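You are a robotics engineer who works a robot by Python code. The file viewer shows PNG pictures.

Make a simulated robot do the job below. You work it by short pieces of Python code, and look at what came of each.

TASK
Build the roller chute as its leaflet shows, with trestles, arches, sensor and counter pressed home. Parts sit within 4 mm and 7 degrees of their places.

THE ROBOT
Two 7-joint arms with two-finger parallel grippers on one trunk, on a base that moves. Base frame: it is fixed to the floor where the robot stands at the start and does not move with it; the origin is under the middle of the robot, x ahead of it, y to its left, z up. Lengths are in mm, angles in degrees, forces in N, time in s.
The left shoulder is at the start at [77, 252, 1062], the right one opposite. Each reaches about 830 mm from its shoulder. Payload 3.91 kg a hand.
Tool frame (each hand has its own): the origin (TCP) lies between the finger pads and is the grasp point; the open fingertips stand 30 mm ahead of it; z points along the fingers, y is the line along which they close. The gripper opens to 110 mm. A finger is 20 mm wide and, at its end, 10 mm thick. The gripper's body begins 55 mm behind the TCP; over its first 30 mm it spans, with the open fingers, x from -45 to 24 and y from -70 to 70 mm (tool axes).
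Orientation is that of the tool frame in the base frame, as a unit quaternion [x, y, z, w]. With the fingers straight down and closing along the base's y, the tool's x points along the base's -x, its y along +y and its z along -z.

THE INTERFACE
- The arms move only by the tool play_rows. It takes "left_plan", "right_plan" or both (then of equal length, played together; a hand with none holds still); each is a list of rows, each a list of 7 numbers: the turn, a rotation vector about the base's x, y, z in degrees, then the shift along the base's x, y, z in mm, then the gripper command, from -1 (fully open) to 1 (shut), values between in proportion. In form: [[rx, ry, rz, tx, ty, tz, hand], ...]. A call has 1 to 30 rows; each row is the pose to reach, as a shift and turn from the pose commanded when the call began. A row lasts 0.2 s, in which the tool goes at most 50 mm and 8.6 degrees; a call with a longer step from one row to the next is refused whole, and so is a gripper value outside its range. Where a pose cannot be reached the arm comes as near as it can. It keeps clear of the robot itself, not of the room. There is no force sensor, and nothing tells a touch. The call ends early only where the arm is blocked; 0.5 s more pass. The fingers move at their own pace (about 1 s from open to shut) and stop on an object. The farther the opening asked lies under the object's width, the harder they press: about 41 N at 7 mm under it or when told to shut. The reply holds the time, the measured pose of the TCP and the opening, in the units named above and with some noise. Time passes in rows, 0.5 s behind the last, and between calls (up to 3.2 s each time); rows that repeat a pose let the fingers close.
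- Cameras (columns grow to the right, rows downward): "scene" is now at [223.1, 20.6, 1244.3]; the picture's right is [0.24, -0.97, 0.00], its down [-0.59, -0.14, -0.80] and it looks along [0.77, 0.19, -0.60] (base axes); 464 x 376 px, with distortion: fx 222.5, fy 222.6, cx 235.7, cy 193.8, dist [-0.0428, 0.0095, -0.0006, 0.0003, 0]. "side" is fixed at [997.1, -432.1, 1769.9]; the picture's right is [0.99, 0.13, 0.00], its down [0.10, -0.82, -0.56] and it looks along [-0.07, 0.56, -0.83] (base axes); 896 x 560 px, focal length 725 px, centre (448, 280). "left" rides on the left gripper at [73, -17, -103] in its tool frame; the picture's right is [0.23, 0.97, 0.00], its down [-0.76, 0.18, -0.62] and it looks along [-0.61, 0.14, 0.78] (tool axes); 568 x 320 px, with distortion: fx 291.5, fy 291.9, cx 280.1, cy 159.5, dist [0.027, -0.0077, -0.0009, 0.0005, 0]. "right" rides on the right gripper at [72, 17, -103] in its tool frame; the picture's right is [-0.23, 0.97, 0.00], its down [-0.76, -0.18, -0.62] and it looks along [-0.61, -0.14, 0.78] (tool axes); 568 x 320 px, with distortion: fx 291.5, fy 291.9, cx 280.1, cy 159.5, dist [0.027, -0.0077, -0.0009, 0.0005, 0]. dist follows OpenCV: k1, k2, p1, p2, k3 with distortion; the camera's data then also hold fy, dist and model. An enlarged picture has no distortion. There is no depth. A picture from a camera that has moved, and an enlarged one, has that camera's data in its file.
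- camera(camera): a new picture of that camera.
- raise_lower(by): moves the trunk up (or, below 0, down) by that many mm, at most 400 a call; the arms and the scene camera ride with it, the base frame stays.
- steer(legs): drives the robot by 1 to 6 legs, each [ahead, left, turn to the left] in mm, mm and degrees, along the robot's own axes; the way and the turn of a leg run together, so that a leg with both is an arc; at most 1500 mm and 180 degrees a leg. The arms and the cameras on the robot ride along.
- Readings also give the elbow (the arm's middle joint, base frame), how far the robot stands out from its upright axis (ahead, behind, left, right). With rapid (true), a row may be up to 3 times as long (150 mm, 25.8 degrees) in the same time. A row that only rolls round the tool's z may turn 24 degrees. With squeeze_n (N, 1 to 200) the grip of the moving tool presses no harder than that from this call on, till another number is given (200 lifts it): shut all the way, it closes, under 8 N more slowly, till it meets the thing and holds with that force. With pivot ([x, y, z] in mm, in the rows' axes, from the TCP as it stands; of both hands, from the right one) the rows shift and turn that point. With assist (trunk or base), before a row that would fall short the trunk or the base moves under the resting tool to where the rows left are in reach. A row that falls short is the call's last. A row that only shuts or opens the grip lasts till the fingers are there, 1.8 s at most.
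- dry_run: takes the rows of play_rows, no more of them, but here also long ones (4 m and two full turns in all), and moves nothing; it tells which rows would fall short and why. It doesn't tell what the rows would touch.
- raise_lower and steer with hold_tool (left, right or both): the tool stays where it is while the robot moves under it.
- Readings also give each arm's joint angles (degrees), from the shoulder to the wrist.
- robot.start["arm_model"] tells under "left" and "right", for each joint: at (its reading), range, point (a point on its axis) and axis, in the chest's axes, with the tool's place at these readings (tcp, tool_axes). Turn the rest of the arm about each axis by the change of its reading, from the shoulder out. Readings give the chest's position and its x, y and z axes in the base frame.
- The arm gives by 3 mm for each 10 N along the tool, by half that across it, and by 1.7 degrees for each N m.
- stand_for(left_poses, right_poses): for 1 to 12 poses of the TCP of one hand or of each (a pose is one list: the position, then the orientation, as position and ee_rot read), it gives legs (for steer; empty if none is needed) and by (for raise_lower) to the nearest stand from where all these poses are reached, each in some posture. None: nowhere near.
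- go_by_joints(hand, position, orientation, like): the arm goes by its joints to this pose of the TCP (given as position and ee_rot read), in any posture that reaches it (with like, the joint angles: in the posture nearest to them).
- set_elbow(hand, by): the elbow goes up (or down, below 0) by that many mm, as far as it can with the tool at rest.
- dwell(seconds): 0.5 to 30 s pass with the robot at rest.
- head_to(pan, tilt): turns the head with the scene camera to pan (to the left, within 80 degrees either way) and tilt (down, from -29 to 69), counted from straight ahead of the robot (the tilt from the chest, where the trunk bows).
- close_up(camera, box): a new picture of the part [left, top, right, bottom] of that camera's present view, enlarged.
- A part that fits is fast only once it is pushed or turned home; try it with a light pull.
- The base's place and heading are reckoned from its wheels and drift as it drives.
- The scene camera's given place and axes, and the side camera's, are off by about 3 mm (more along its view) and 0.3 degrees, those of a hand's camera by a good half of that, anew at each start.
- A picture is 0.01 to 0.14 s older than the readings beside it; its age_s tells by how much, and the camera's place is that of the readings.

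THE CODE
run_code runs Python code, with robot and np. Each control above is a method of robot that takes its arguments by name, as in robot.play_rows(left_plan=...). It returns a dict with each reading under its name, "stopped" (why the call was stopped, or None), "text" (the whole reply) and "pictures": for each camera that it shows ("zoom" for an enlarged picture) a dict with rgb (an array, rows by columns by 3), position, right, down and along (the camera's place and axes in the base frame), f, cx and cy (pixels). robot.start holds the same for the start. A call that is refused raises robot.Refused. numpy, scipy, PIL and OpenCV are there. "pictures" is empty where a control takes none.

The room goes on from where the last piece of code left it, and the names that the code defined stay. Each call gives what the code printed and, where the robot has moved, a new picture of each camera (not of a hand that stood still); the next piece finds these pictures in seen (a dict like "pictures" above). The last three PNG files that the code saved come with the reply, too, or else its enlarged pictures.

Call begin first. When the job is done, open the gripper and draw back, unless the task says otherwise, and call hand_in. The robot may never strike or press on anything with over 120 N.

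Request:
begin()

```text
The code runs in /workdir/runs/start0.
time_s: 0.0
left_position: [350.9, 507.5, 1019.7]
left_ee_rot: [0.0, 1.0, -0.001, 0.001]
left_opening: 109.6
left_joint angles: [61.8, 109.2, -16.0, 113.4, 111.2, -96.4, 17.0]
left_elbow: [52.0, 566.9, 1165.9]
right_position: [404.8, -150.2, 1083.8]
right_ee_rot: [0.0, 1.0, 0.0, 0.0]
right_opening: 109.9
right_joint angles: [134.2, 35.4, -64.9, 113.4, -66.5, 114.4, -94.7]
right_elbow: [354.3, -423.8, 1137.7]
trunk travel left (down, up): [-325.0, 189.0]
robot x, y, heading: [2.1, 1.6, 0.1]
stands out: [455.0, 311.0, 641.0, 496.0]
chest position: [59.2, 0.9, 1073.7]
chest axes: [[0.8457, 0.0, -0.5337], [0.0, 1.0, 0.0], [0.5337, 0.0, 0.8457]]
head pan, tilt: [13.7, 37.2]
at 0 s; pictures: scene, right, left, side
```

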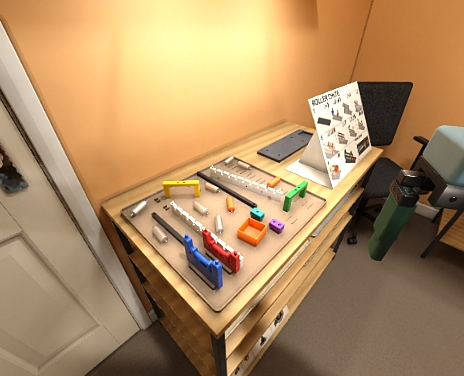

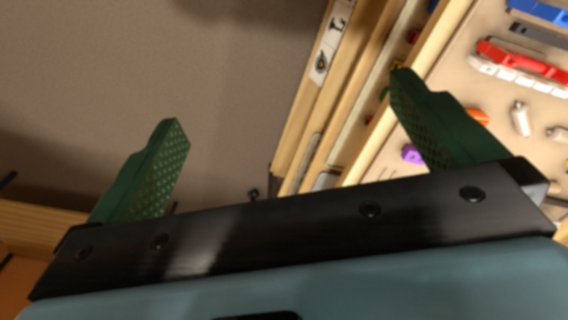

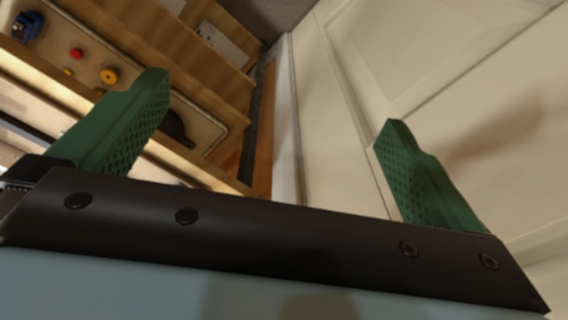

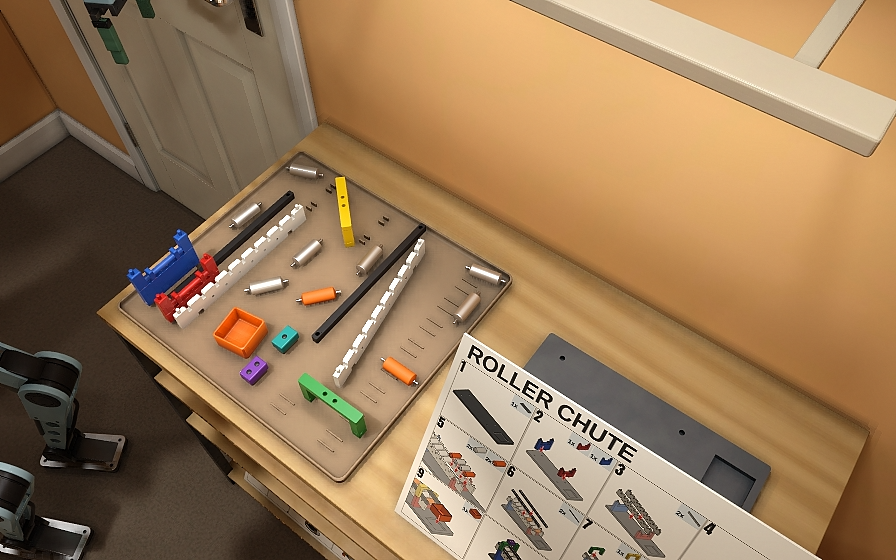

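```python
from PIL import Image
def save(p,name):
    Image.fromarray(p['rgb']).save(name)
r=robot.close_up(camera='scene',box=[295,75,385,195]); 
print(r['text'])
z=r['pictures']['zoom'];print(z['rgb'].shape,{k:v for k,v in z.items() if k!='rgb'})
save(z,'a.png')
r=robot.close_up(camera='side',box=[390,320,790,560]); save(r['pictures']['zoom'],'b.png')
r=robot.close_up(camera='side',box=[100,140,520,490]); save(r['pictures']['zoom'],'c.png')
print(robot.start.keys())
print(robot.start['arm_model'])
```

```text
3.09 times; it has an f, cx and cy of its own
(380, 464, 3) {'position': array([ 223.1,   20.6, 1244.3]), 'right': array([ 0.2371, -0.9715,  0.    ]), 'down': array([-0.5872, -0.1433, -0.7967]), 'along': array([ 0.7739,  0.1889, -0.6044]), 'f': 686.7, 'cx': -96.4, 'cy': 376.1, 'age_s': 0.044}
dict_keys(['stopped', 'text', 'time_s', 'left_position', 'left_ee_rot', 'left_opening', 'left_joint angles', 'left_elbow', 'right_position', 'right_ee_rot', 'right_opening', 'right_joint angles', 'right_elbow', 'trunk travel left (down, up)', 'robot x, y, heading', 'stands out', 'chest position', 'chest axes', 'head pan, tilt', 'pictures', 'arm_model'])
{'left': {'at': [61.77, 109.21, -16.04, 113.39, 111.23, -96.45, 17.04], 'range': [[-66.0, 170.0], [-23.0, 147.0], [-147.0, 147.0], [2.0, 144.0], [-164.0, 164.0], [-115.0, 115.0], [-172.0, 172.0]], 'point': [[20.0, 182.0, 0.0], [20.0, 252.0, 0.0], [-8.9, 346.3, 15.5], [-56.0, 569.0, 73.5], [17.3, 567.4, 145.6], [172.6, 506.6, 271.4], [201.9, 506.6, 224.9]], 'axis': [[0.0, -1.0, 0.0], [0.473, 0.0, 0.8811], [0.2899, -0.9443, -0.1557], [0.6688, 0.3163, -0.6728], [-0.7434, 0.2913, -0.6021], [-0.2474, -0.9561, -0.1572], [-0.5341, -0.0008, 0.8455]], 'slides': [False, False, False, False, False, False, False], 'tcp': [274.0, 506.7, 110.7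], 'tool_axes': [[-0.8455, 0.0001, -0.5341], [-0.0003, 1.0, 0.0007], [0.5341, 0.0008, -0.8455]]}, 'right': {'at': [134.19, 35.38, -64.9, 113.37, -66.54, 114.43, -94.66], 'range': [[-66.0, 170.0], [-23.0, 147.0], [-147.0, 147.0], [2.0, 144.0], [-164.0, 164.0], [-115.0, 115.0], [-172.0, 172.0]], 'point': [[20.0, -182.0, 0.0], [20.0, -252.0, 0.0], [78.4, -309.8, 56.7], [217.0, -422.6, 209.2], [218.5, -340.5, 271.1], [185.4, -151.0, 352.4], [214.8, -151.0, 305.9]], 'axis': [[0.0, -1.0, 0.0], [0.697, 0.0, -0.717], [0.5846, -0.579, 0.5683], [-0.8073, -0.3458, 0.4781], [-0.1581, 0.9074, 0.3893], [-0.8429, 0.0813, -0.5319], [0.5337, 0.0001, -0.8457]], 'slides': [False, False, False, False, False, False, False], 'tcp': [286.8, -150.9, 191.7], 'tool_axes': [[-0.8457, 0.0001, -0.5337], [0.0, 1.0, 0.0001], [0.5337, 0.0001, -0.8457]]}}
at 0 s; pictures: a.png, b.png, c.png
```

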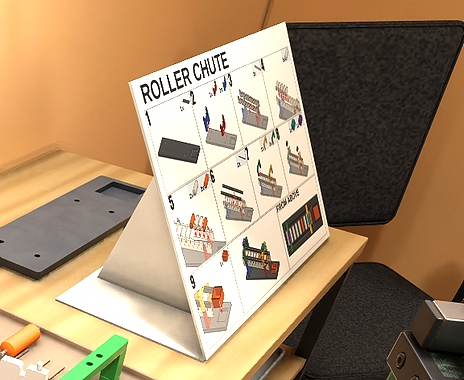

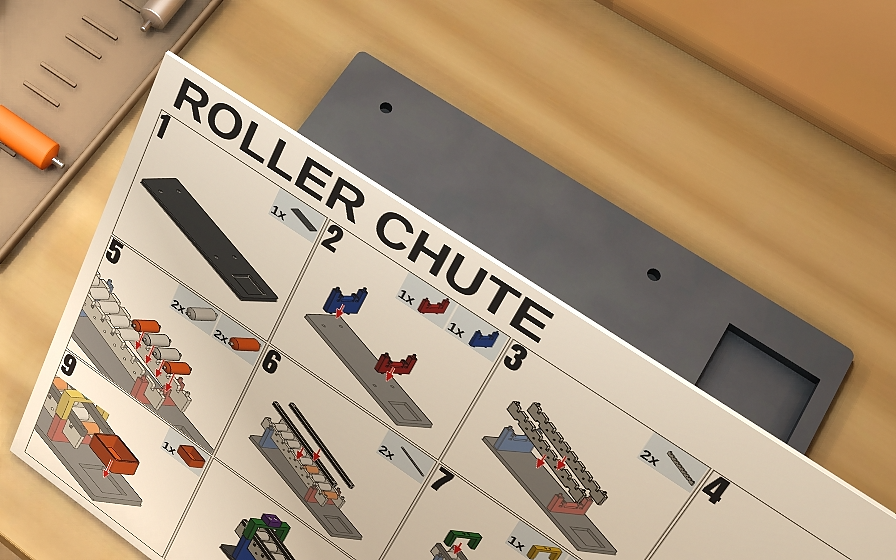

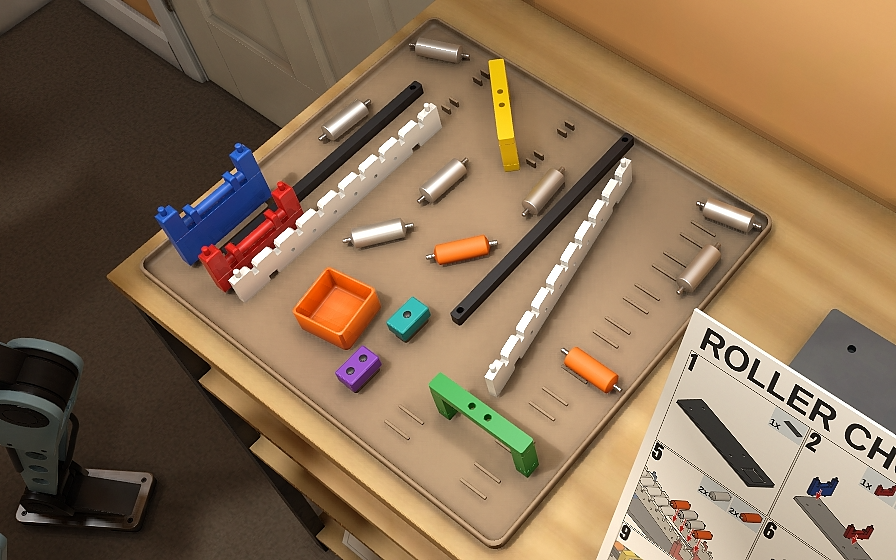

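```python
import cv2
from scipy.spatial.transform import Rotation as Rot
np.set_printoptions(precision=1,suppress=True,linewidth=160)
def ray(p,u,v):
    f=p['f'];fy=p.get('fy',f)
    if p.get('dist') is not None:
        K=np.array([[f,0,p['cx']],[0,fy,p['cy']],[0,0,1.]])
        x,y=cv2.undistortPointsIter(np.array([[[u,v]]],float),K,np.array(p['dist'],float),None,None,(3,50,1e-9))[0,0]
    else: x,y=(u-p['cx'])/f,(v-p['cy'])/fy
    d=x*np.array(p['right'])+y*np.array(p['down'])+np.array(p['along'])
    return np.array(p['position'],float),d/np.linalg.norm(d)
def onz(p,u,v,z):
    o,d=ray(p,u,v);return o+d*(z-o[2])/d[2]
def tri(*obs):
    A=np.zeros((3,3));b=np.zeros(3);rs=[]
    for p,u,v in obs:
        o,d=ray(p,u,v);M=np.eye(3)-np.outer(d,d);A+=M;b+=M@o;rs.append((o,M))
    X=np.linalg.solve(A,b)
    return X,[round(float(np.linalg.norm(M@(X-o))),1) for o,M in rs]
def proj(p,X):
    X=np.atleast_2d(np.array(X,float))-np.array(p['position'])
    c=np.stack([X@np.array(p['right']),X@np.array(p['down']),X@np.array(p['along'])],1)
    f=p['f'];fy=p.get('fy',f)
    x=c[:,0]/c[:,2];y=c[:,1]/c[:,2]
    if p.get('dist') is not None:
        k1,k2,p1,p2,k3=p['dist'];r2=x*x+y*y;k=1+k1*r2+k2*r2*r2+k3*r2**3
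        x,y=x*k+2*p1*x*y+p2*(r2+2*x*x),y*k+p1*(r2+2*y*y)+2*p2*x*y
    return np.stack([f*x+p['cx'],fy*y+p['cy']],1)
S0=robot.start['pictures']
print({k:v for k,v in S0['scene'].items() if k!='rgb'})
print({k:v for k,v in S0['side'].items() if k!='rgb'})
sc,sd=S0['scene'],S0['side']
for n,a,b in [('table near-left corner',(218,335),(97,312)),('table far left',(101,204),(326,123)),('far right',(287,122),(868,430)),('teal',(258,211),(286,336)),('purple',(276,224),(254,367)),('leaf tl',(308,101),(465,334)),('leaf bl',(333,188),(394,511)),('plate c',(257,152),(553,333))]:
    print(n,tri((sc,*a),(sd,*b)))
```

```text
{'position': array([ 223.1,   20.6, 1244.3]), 'right': array([ 0.2, -1. ,  0. ]), 'down': array([-0.6, -0.1, -0.8]), 'along': array([ 0.8,  0.2, -0.6]), 'f': 222.5, 'cx': 235.7, 'cy': 193.8, 'fy': 222.6, 'dist': array([-0.,  0., -0.,  0.,  0.]), 'model': 'radial', 'age_s': 0.044}
{'position': array([ 997.1, -432.1, 1769.9]), 'right': array([1. , 0.1, 0. ]), 'down': array([ 0.1, -0.8, -0.6]), 'along': array([-0.1,  0.6, -0.8]), 'f': 725.0, 'cx': 448.0, 'cy': 280.0, 'age_s': 0.069}
table near-left corner (array([373.6,  91.8, 797.8]), [1.4, 1.4])
table far left (array([637.9, 556. , 798.9]), [3.7, 3.7])
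far right (array([1535.4,   36.7,  801. ]), [3.7, 3.7])
teal (array([690.5,  70.6, 830.6]), [0.1, 0.1])
purple (array([655.8,  16.6, 826. ]), [0.1, 0.1])
leaf tl (array([ 964.9,  -26.3, 1063. ]), [0.3, 0.3])
leaf bl (array([ 891.1, -156.7,  807.5]), [1.3, 1.3])
plate c (array([1086.3,  137.2,  811.6]), [0.2, 0.2])
at 0 s; pictures: none, as the robot has not moved
```

```python
ims=[]
for pan,tilt in [(-75,30),(-35,30),(70,30),(-60,60)]:
    r=robot.head_to(pan=pan,tilt=tilt)
    p=r['pictures'].get('scene') or robot.camera(camera='scene')['pictures']['scene']
    ims.append(p)
print(r['text'])
Image.fromarray(np.vstack([np.hstack([ims[0]['rgb'],ims[1]['rgb']]),np.hstack([ims[2]['rgb'],ims[3]['rgb']])])).save('a.png')
```

```text
time_s: 8.2
left_position: [350.9, 507.5, 1019.7]
left_ee_rot: [0.0, 1.0, -0.001, 0.001]
left_opening: 109.6
left_joint angles: [61.8, 109.2, -16.0, 113.4, 111.2, -96.4, 17.0]
left_elbow: [52.0, 566.9, 1165.9]
right_position: [404.8, -150.2, 1083.8]
right_ee_rot: [0.0, 1.0, 0.0, 0.0]
right_opening: 109.9
right_joint angles: [134.2, 35.4, -64.9, 113.4, -66.5, 114.4, -94.7]
right_elbow: [354.3, -423.8, 1137.7]
trunk travel left (down, up): [-325.0, 189.0]
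robot x, y, heading: [2.1, 1.6, 0.1]
stands out: [455.0, 311.0, 641.0, 496.0]
chest position: [59.2, 0.9, 1073.7]
chest axes: [[0.8457, 0.0, -0.5336], [0.0, 1.0, 0.0], [0.5336, 0.0, 0.8457]]
head pan, tilt: [-60.0, 59.9]
at 8 s; pictures: scene, side, a.png
```

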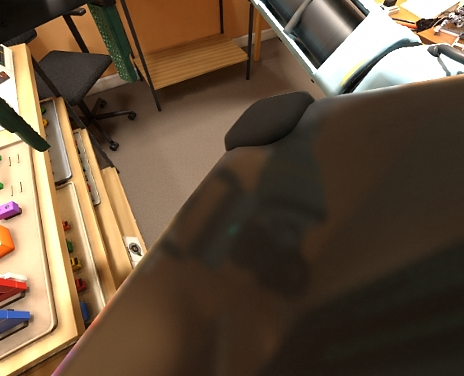

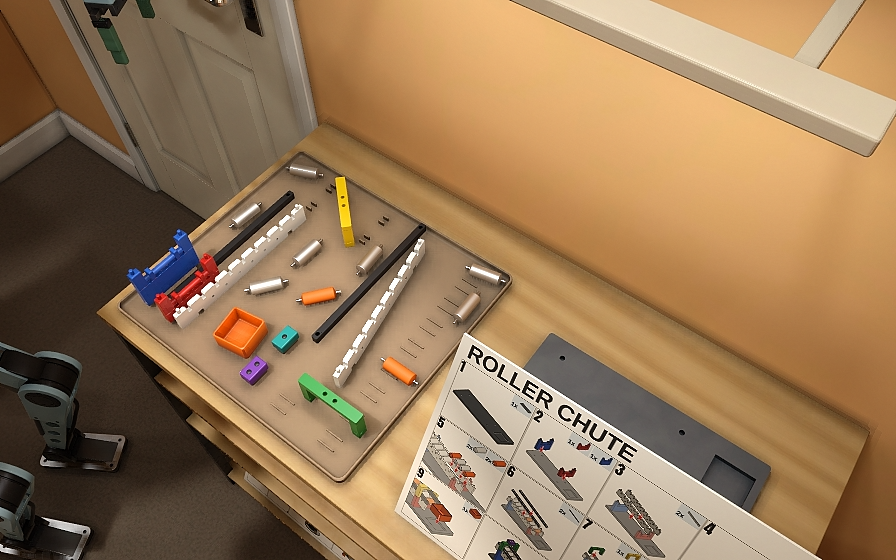

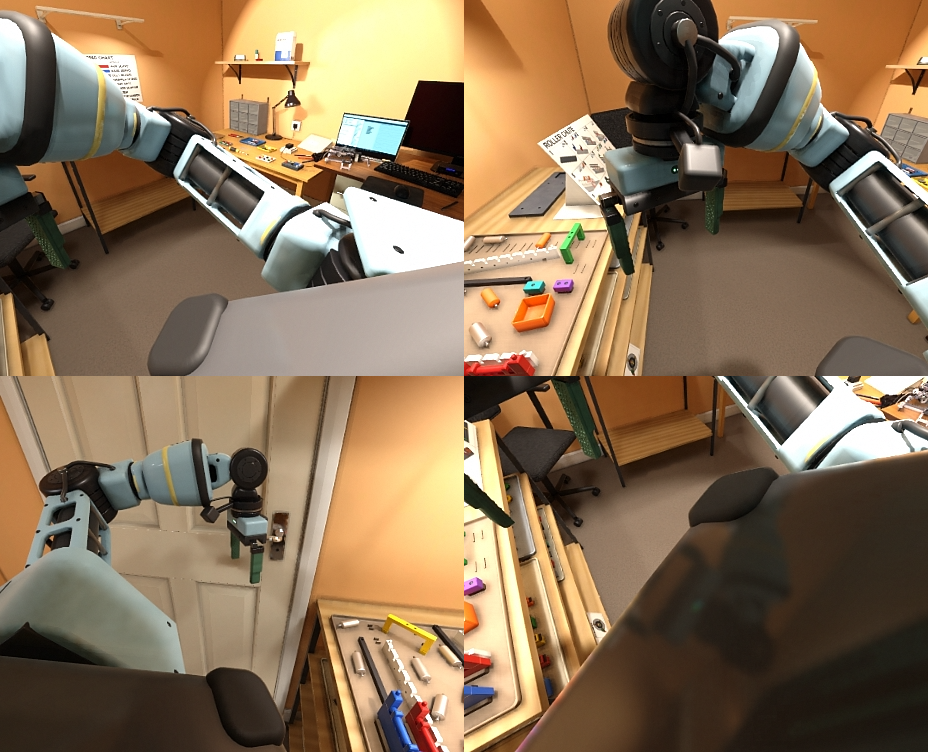

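```python
O=np.array([373.6,91.8]);U=np.array([np.cos(np.radians(-30)),np.sin(np.radians(-30))]);V=np.array([-U[1],U[0]])
def T(X): X=np.array(X);d=X[:2]-O;return np.array([d@U,d@V]+list(X[2:]))
for n,i,uv in [('chairwheel',3,(597-464,493-376)),('chairwheel',1,(655-464,255)),('shelf leg',3,(622-464,486-376)),('shelf leg2',3,(716-464,453-376)),('shelf leg',0,(107,252)),('deskleg',1,(912-464,322)),('chair',0,(48,305))]:
    X=onz(ims[i],*uv,0);print(n,X,T(X))
for uv in [(327,170),(300,183),(400,187),(330,205)]:
    X=onz(ims[0],*uv,750);print('desk',X,T(X))
```

```text
chairwheel [1590.2 -870.8    0. ] [1534.9 -225.3    0. ]
chairwheel [1422.  -481.1    0. ] [1194.4   28.1    0. ]
shelf leg [ 1467.6 -1034.2     0. ] [1510.5 -428.1    0. ]
shelf leg2 [ 1012.5 -1815.5     0. ] [ 1507.  -1332.4     0. ]
shelf leg [ 1466.1 -1043.      0. ] [1513.6 -436.5    0. ]
deskleg [   80.3 -1453.      0. ] [  518.3 -1484.5     0. ]
chair [1488.4 -563.7    0. ] [1293.2  -10.2    0. ]
desk [  -37.6 -1325.8   750. ] [  352.7 -1433.3   750. ]
desk [  107.8 -1120.9   750. ] [  376.2 -1183.1   750. ]
desk [ -371.9 -1206.6   750. ] [    3.5 -1497.2   750. ]
desk [ -18.6 -945.5  750. ] [  179.  -1094.4   750. ]
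at 8 s; pictures: none, as the robot has not moved
```

```python
robot.head_to(pan=0,tilt=20)
r=robot.steer(legs=[[100,-400,0],[170,-100,0],[0,0,60],[0,-570,0]])
print(r['text'])
```

```text
time_s: 22.7
left_position: [506.7, -232.6, 1020.5]
left_ee_rot: [-0.477, 0.879, 0.0, 0.0]
left_opening: 109.6
left_joint angles: [61.8, 109.2, -16.0, 113.4, 111.2, -96.4, 17.0]
left_elbow: [288.9, -450.0, 1165.4]
right_position: [1087.7, -547.4, 1082.3]
right_ee_rot: [-0.477, 0.879, 0.0, -0.001]
right_opening: 109.9
right_joint angles: [134.2, 35.4, -64.9, 113.4, -66.5, 114.4, -94.7]
right_elbow: [1285.2, -736.5, 1136.2]
trunk travel left (down, up): [-325.0, 189.0]
robot x, y, heading: [740.3, -801.9, 56.7]
stands out: [455.0, 311.0, 640.0, 497.0]
chest position: [771.9, -753.6, 1072.7]
chest axes: [[0.4612, 0.7089, -0.5337], [-0.8379, 0.5458, 0.0008], [0.2919, 0.4468, 0.8457]]
head pan, tilt: [-0.1, 20.0]
at 23 s; pictures: scene, right, left, side
```

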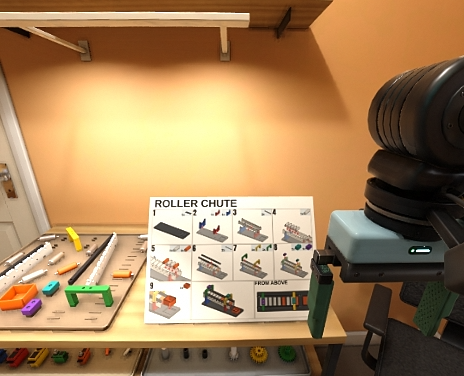

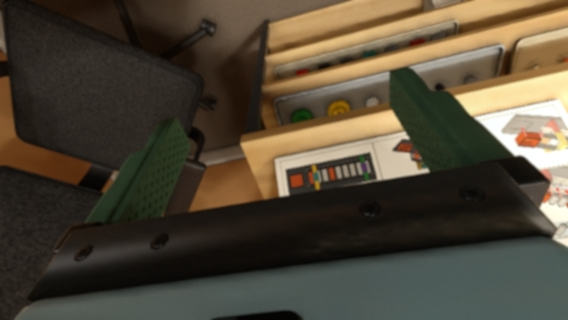

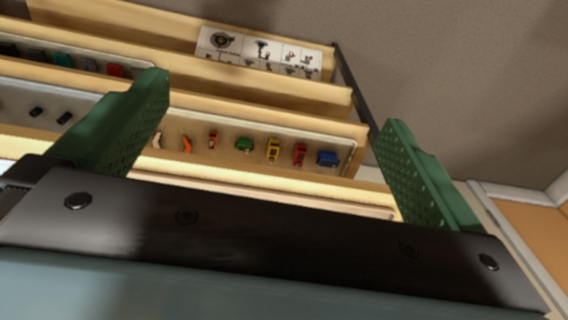

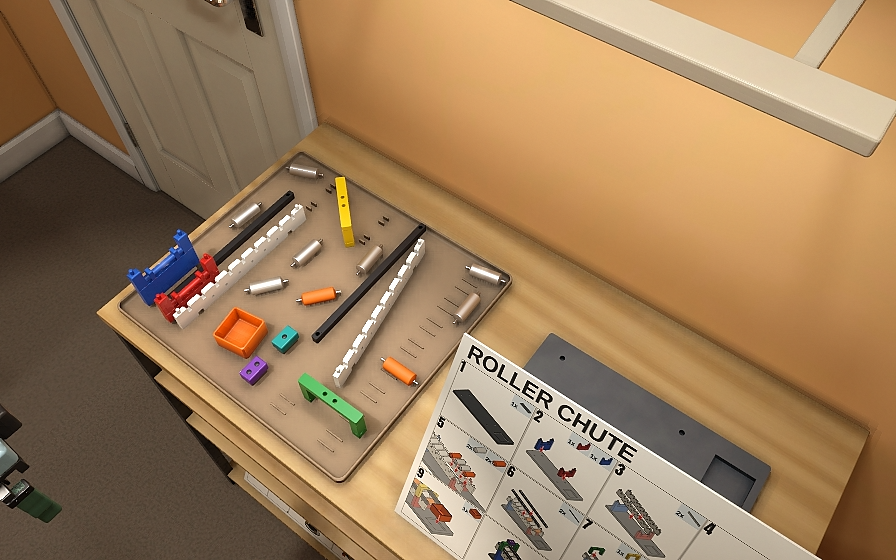

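```python
ST=dict(r)
GR={'left':-1.,'right':-1.}
def upd(r):
    global ST
    for k,v in r.items():
        if k not in('pictures',): ST[k]=v
    return r
def pose(h): return np.array(ST[h+'_position'],float),Rot.from_quat(ST[h+'_ee_rot'])
def rows_to(dp,drv,g,step=40,ang=7,nmin=1):
    n=int(max(nmin,np.ceil(np.linalg.norm(dp)/step),np.ceil(np.linalg.norm(drv)/ang)))
    return [list(map(float,list(np.array(drv)*i/n)+list(np.array(dp)*i/n)+[g])) for i in range(1,n+1)]
def rel(h,dp=(0,0,0),drv=(0,0,0),g=None,step=40,ang=7,hold=0,**kw):
    if g is not None: GR[h]=g
    rows=rows_to(np.array(dp,float),np.array(drv,float),GR[h],step,ang)
    rows+= [rows[-1]]*hold
    r=upd(robot.play_rows(**{h+'_plan':rows},**kw))
    if r['stopped']: print('STOPPED',r['stopped'])
    return r
def head(): return np.radians(ST['robot x, y, heading'][2])
def RB(a,l,z=0):
    h=head();return np.array([a*np.cos(h)-l*np.sin(h),a*np.sin(h)+l*np.cos(h),z])
r=rel('right',RB(-60,-180,60))
r=upd(robot.steer(legs=[[170,-20,0]]))
r=upd(robot.head_to(pan=0,tilt=33))
print(r['text'])
```

```text
time_s: 27.1
left_position: [617.0, -101.7, 1020.3]
left_ee_rot: [-0.475, 0.88, 0.0, 0.0]
left_opening: 109.6
left_joint angles: [61.8, 109.3, -15.8, 113.3, 111.4, -96.6, 17.0]
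left_elbow: [400.9, -316.5, 1165.0]
right_position: [1307.4, -559.4, 1138.8]
right_ee_rot: [-0.476, 0.88, 0.0, 0.0]
right_opening: 109.9
right_joint angles: [169.4, 65.7, -92.6, 116.9, -52.0, 115.5, -120.4]
right_elbow: [1405.9, -812.9, 1177.4]
trunk travel left (down, up): [-323.0, 191.0]
robot x, y, heading: [847.3, -677.5, 56.7]
stands out: [397.0, 312.0, 640.0, 611.0]
chest position: [881.0, -622.1, 1071.4]
chest axes: [[0.463, 0.7067, -0.5351], [-0.8365, 0.548, 0.0], [0.2932, 0.4476, 0.8448]]
head pan, tilt: [-0.1, 33.0]
at 27 s; pictures: scene, right, left, side
```

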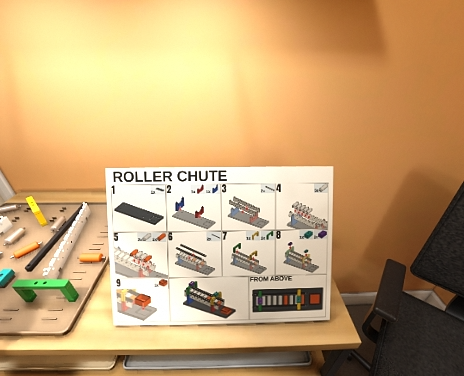

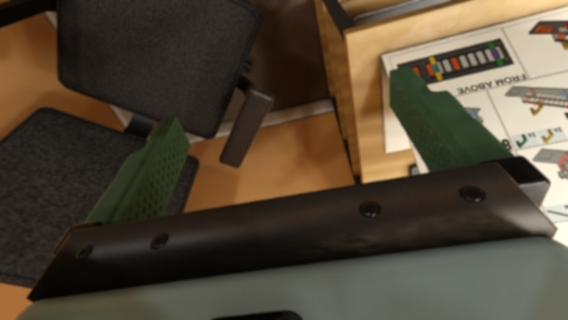

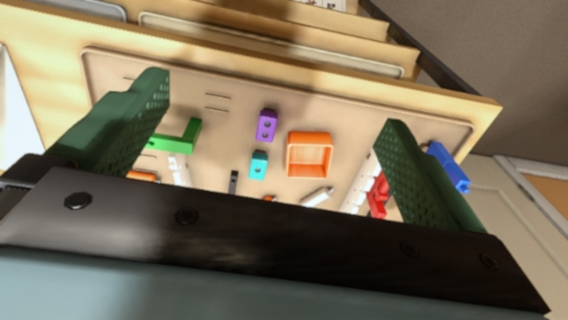

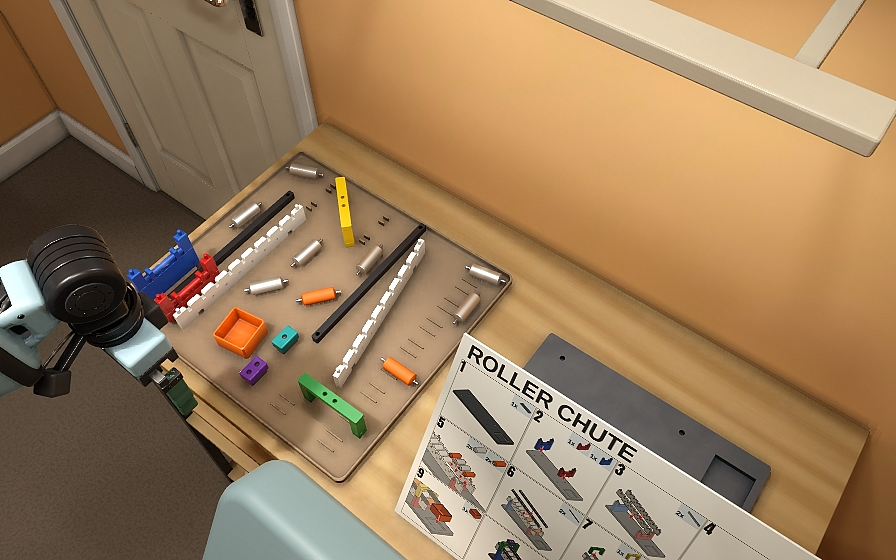

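```python
def zoom(cam,box):
    return robot.close_up(camera=cam,box=[float(b) for b in box])['pictures']['zoom']
def big(a,s=2): return cv2.resize(a,None,fx=s,fy=s,interpolation=cv2.INTER_CUBIC)
def zc(cx,cy,w=77,cam='scene',asp=376/464): return zoom(cam,[cx-w/2,cy-w/2*asp,cx+w/2,cy+w/2*asp])
cs=[(138,208),(193,208),(248,208),(303,208),(140,254),(195,254),(249,254),(302,254),(143,298),(208,298),(288,298)]
Z=[zc(*c,w=(77 if i<10 else 84)) for i,c in enumerate(cs)]
print([z['rgb'].shape for z in Z])
def grid(ims,nc,s=1):
    h=max(i.shape[0] for i in ims);w=max(i.shape[1] for i in ims)
    nr=(len(ims)+nc-1)//nc
    G=np.zeros((nr*h,nc*w,3),np.uint8)
    for k,i in enumerate(ims): G[k//nc*h:k//nc*h+i.shape[0],k%nc*w:k%nc*w+i.shape[1]]=i
    return big(G,s) if s!=1 else G
def sv(a,n='a.png'): Image.fromarray(a).save(n)
sv(grid([z['rgb'] for z in Z[0:4]],2,1.6),'a.png')
sv(grid([z['rgb'] for z in Z[4:8]],2,1.6),'b.png')
sv(grid([z['rgb'] for z in Z[8:]],2,1.6),'c.png')
```

```text
[(380, 464, 3), (380, 464, 3), (380, 464, 3), (380, 464, 3), (380, 464, 3), (380, 464, 3), (380, 464, 3), (380, 464, 3), (380, 464, 3), (380, 464, 3), (380, 464, 3)]
at 27 s; pictures: a.png, b.png, c.png
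```

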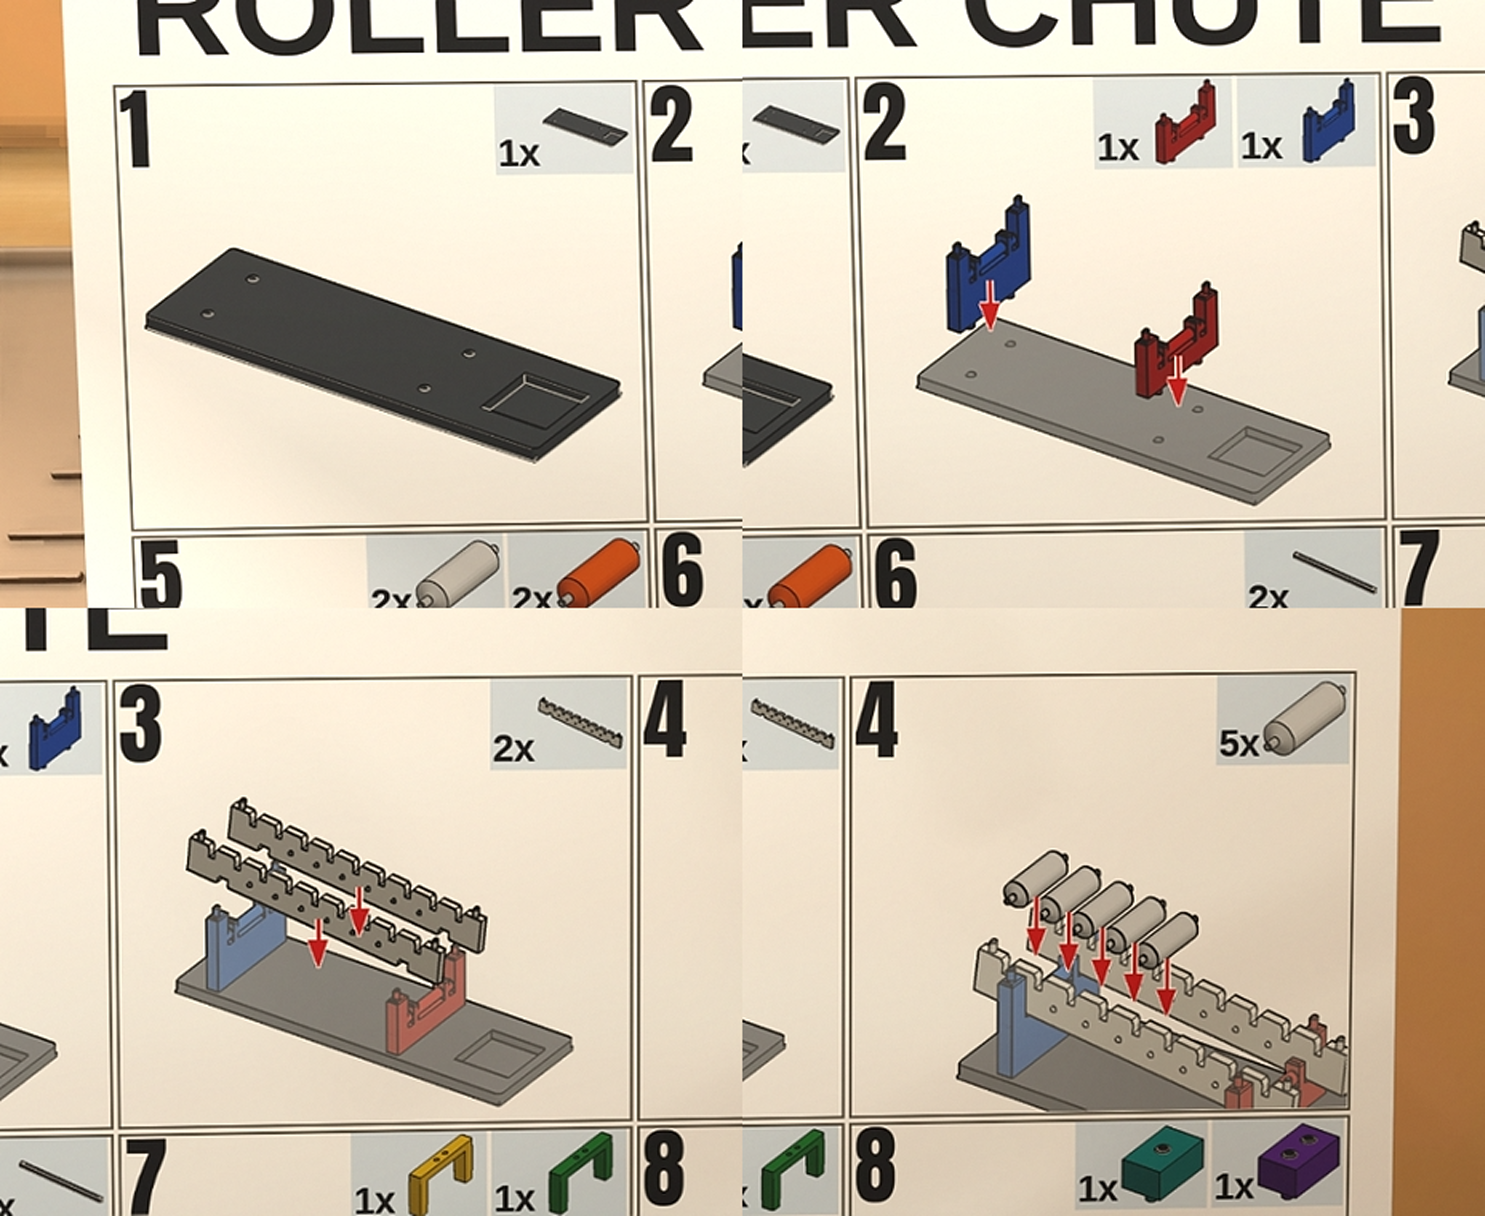

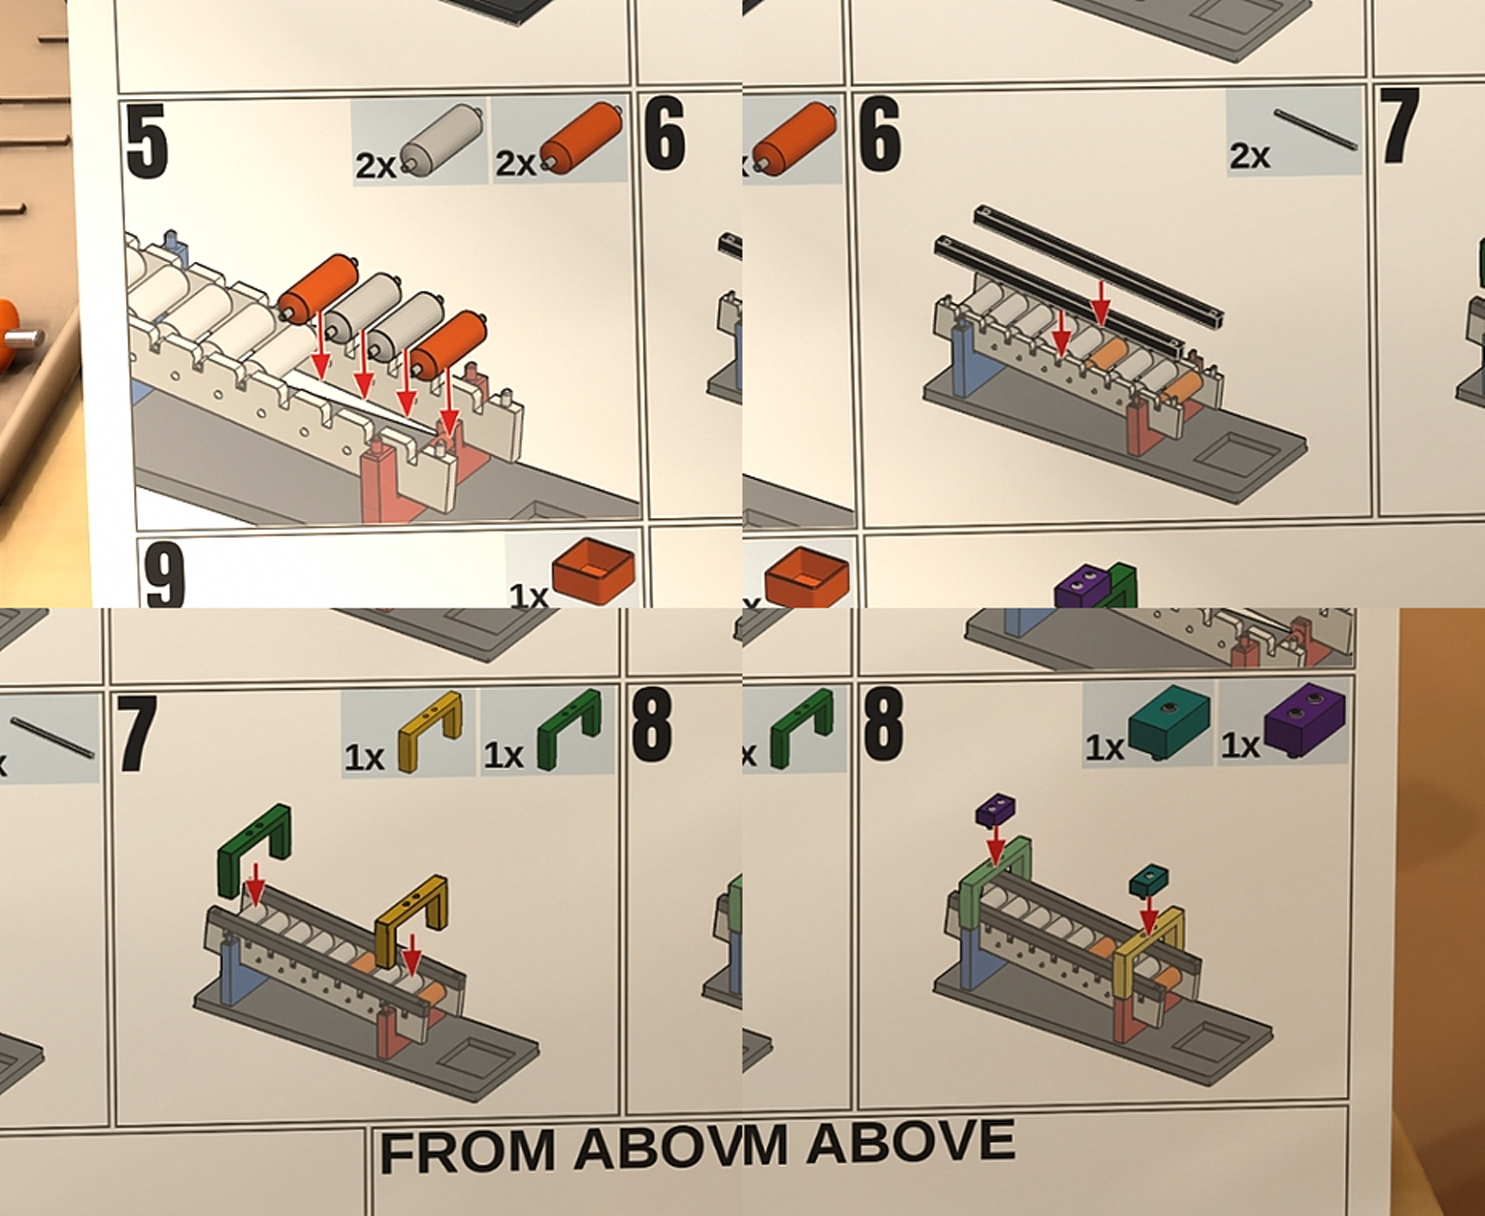

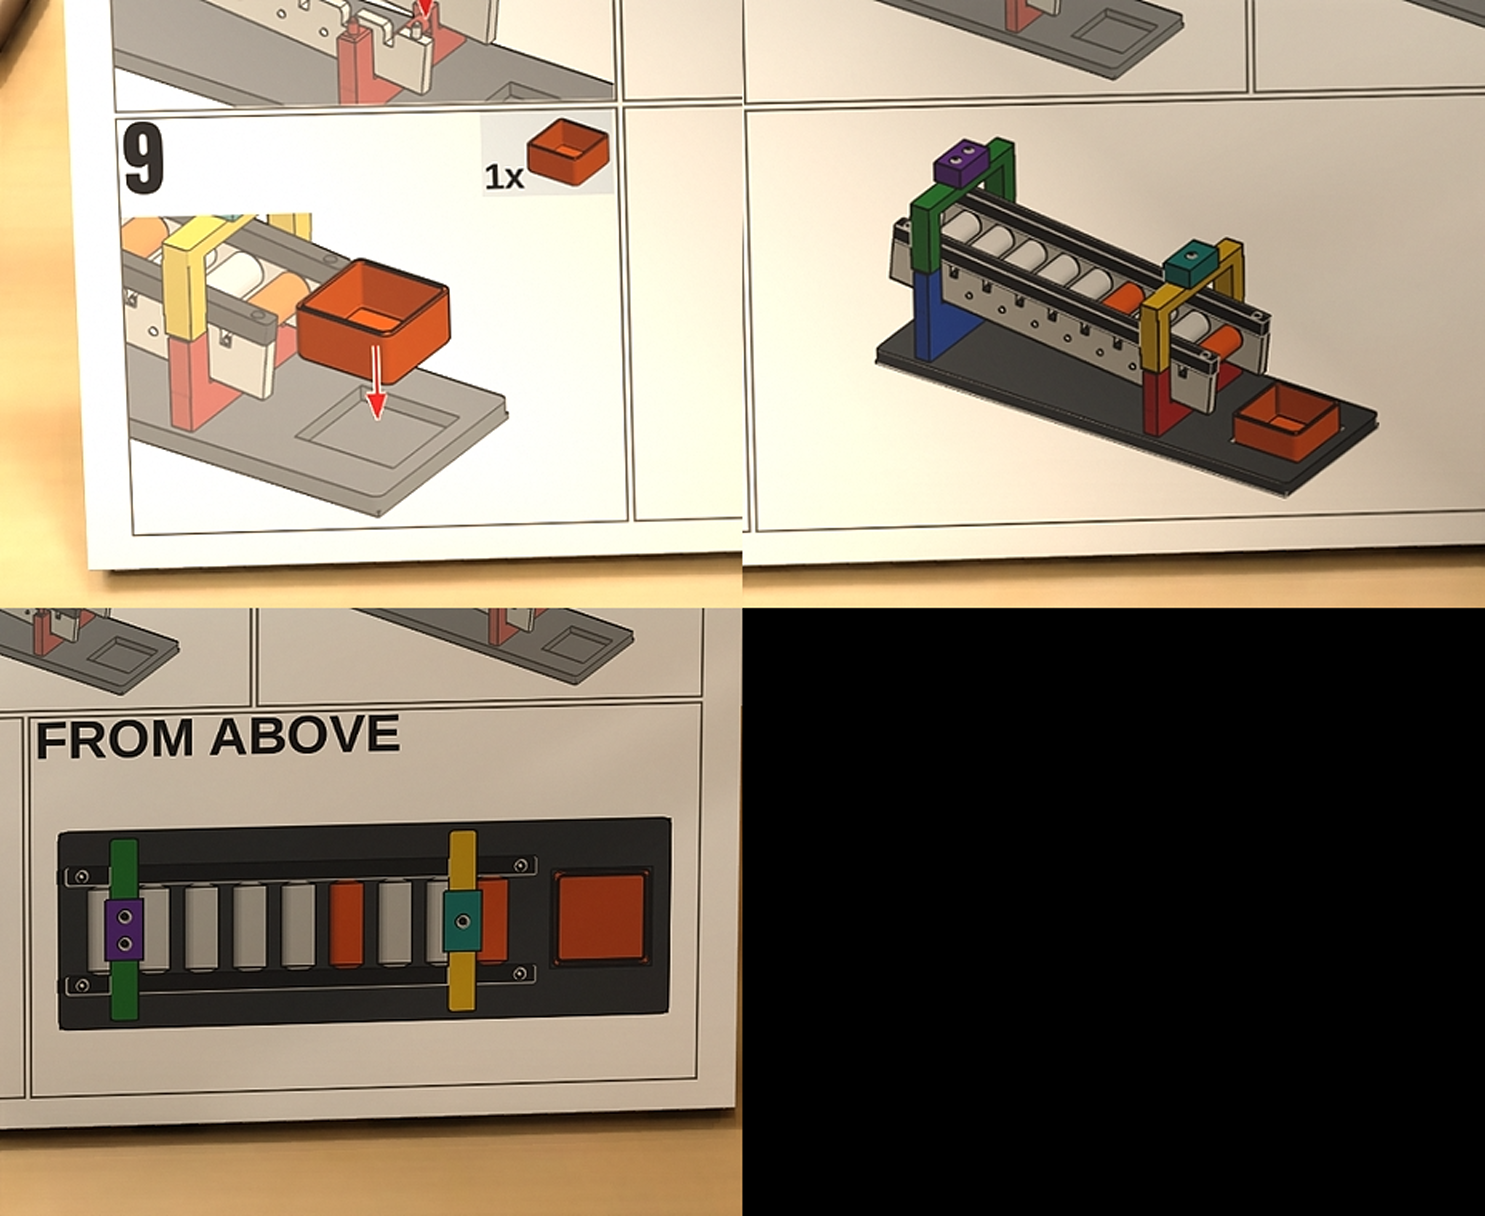

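```python
import time
r=upd(robot.raise_lower(by=185))
print(r['text'])
r=upd(robot.head_to(pan=0,tilt=45))
```

```text
time_s: 30.0
left_position: [618.0, -99.0, 1203.4]
left_ee_rot: [-0.475, 0.88, 0.001, -0.002]
left_opening: 109.6
left_joint angles: [4.1, 110.7, 11.4, 102.2, 111.5, -91.8, 15.4]
left_elbow: [403.5, -324.8, 1374.5]
right_position: [1308.9, -556.3, 1322.6]
right_ee_rot: [-0.476, 0.88, -0.001, -0.001]
right_opening: 109.9
right_joint angles: [134.7, 59.9, -88.3, 106.4, -61.3, 115.3, -126.6]
right_elbow: [1374.8, -821.4, 1368.7]
trunk travel left (down, up): [-508.0, 6.0]
robot x, y, heading: [847.3, -677.4, 56.7]
stands out: [401.0, 280.0, 633.0, 593.0]
chest position: [842.1, -680.4, 1256.9]
chest axes: [[0.5416, 0.8266, -0.1527], [-0.8365, 0.548, -0.0001], [0.0836, 0.1278, 0.9883]]
head pan, tilt: [-0.1, 33.0]
at 31 s; pictures: scene, right, left, side
```

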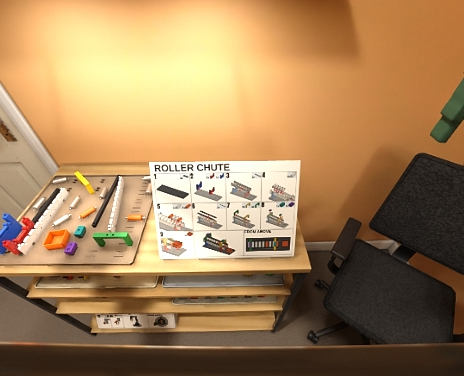

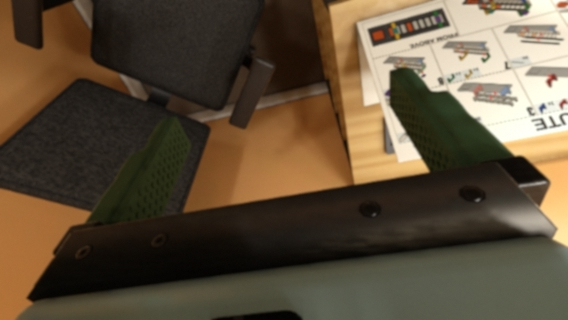

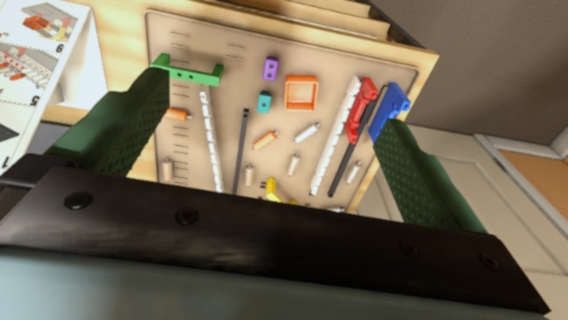

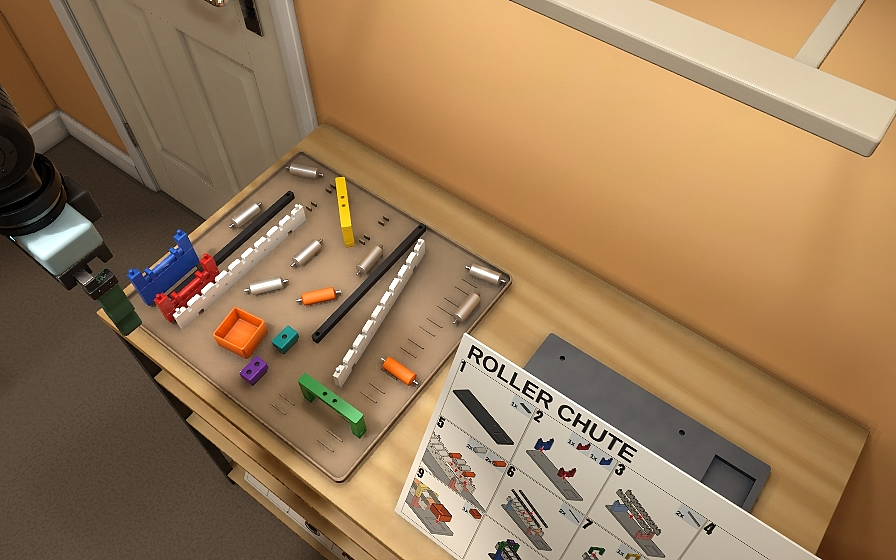

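```python
for n,uv in [('c1',(553,333)),('c2',(771,470)),('h1',(562.5,358)),('h2',(682,432.5)),('p1',(716,455)),('p2',(756,479))]:
    X=onz(sd,*uv,812);print(n,X,T(X))
print('z zoom')
for n,uv,zz in [('stand back-left',(56,301),801),('front-left',(201,360),801),('front right',(330,238),801),('plate near-left',(39,279),800)]:
    X=onz(z,*uv,zz);print(n,X,T(X))
for n,uv in [('tray nl',(118,303)),('tray fl',(300,152)),('tray fr',(514,280)),('tray nr',(342,484))]:
    X=onz(sd,*uv,806);print(n,X,T(X))
sv(zoom('side',[500,310,800,530])['rgb'],'a.png')
sv(big(ims[1]['rgb'][90:250,20:200],4),'b.png')
print(T(ST['robot x, y, heading'][:2]))
print(robot.stand_for.__doc__)
```

```text
c1 [1086.2  136.8  812. ] [594.6 395.3 812. ]
c2 [1389.1  -40.5  812. ] [945.6 393.1 812. ]
h1 [1102.2   95.6  812. ] [629.  367.6 812. ]
h2 [1272.3   -1.1  812. ] [824.7 368.9 812. ]
p1 [1316.8  -28.4  812. ] [876.9 367.5 812. ]
p2 [1367.5  -55.8  812. ] [934.5 369.1 812. ]
z zoom
stand back-left [986.5  11.1 801. ] [571.1 236.6 801. ]
front-left [ 897.  -152.3  801. ] [575.3  50.3 801. ]
front right [1260.3 -364.2  801. ] [995.9  48.5 801. ]
plate near-left [1039.6   36.5  800. ] [604.4 285.1 800. ]
tray nl [405.3 109.  806. ] [ 18.9  30.7 806. ]
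tray fl [611.3 464.  806. ] [ 19.8 441.2 806. ]
tray fr [1020.2  230.8  806. ] [490.4 443.7 806. ]
tray nr [ 814.8 -130.6  806. ] [493.3  28.  806. ]
[ 794.9 -429.4]
None
at 31 s; pictures: a.png, b.png
```

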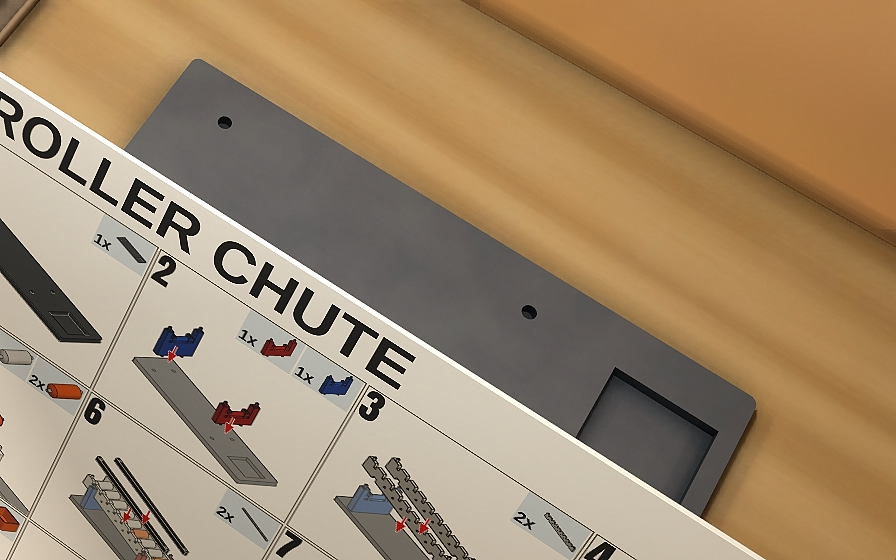

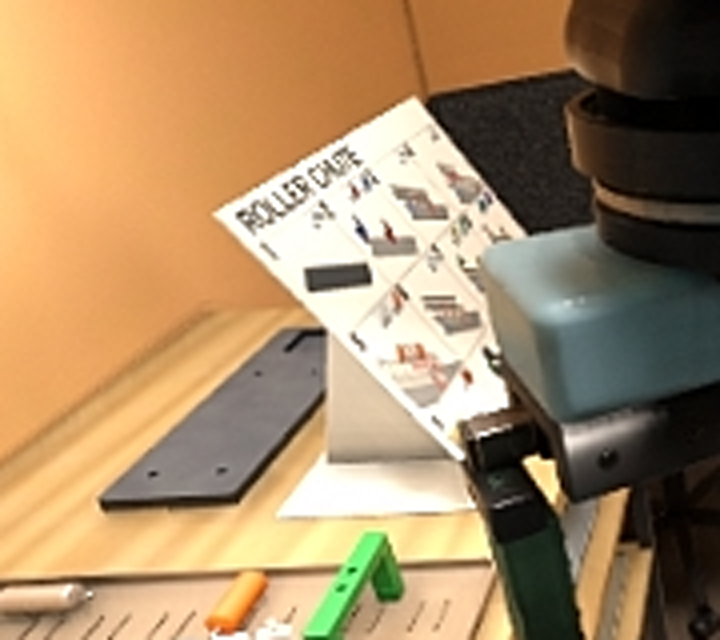

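```python
def zs(cx,cy,w=150): return zoom('side',[cx-w/2,cy-w/2*560/896,cx+w/2,cy+w/2*560/896])
Zs=[zs(180,278,170),zs(285,215,170),zs(375,235,170),zs(270,352,170),zs(355,400,170),zs(450,290,170)]
sv(grid([q['rgb'] for q in Zs[:2]],1,1.3),'a.png');sv(grid([q['rgb'] for q in Zs[2:4]],1,1.3),'b.png');sv(grid([q['rgb'] for q in Zs[4:]],1,1.3),'c.png')
```

```text
at 31 s; pictures: a.png, b.png, c.png
```

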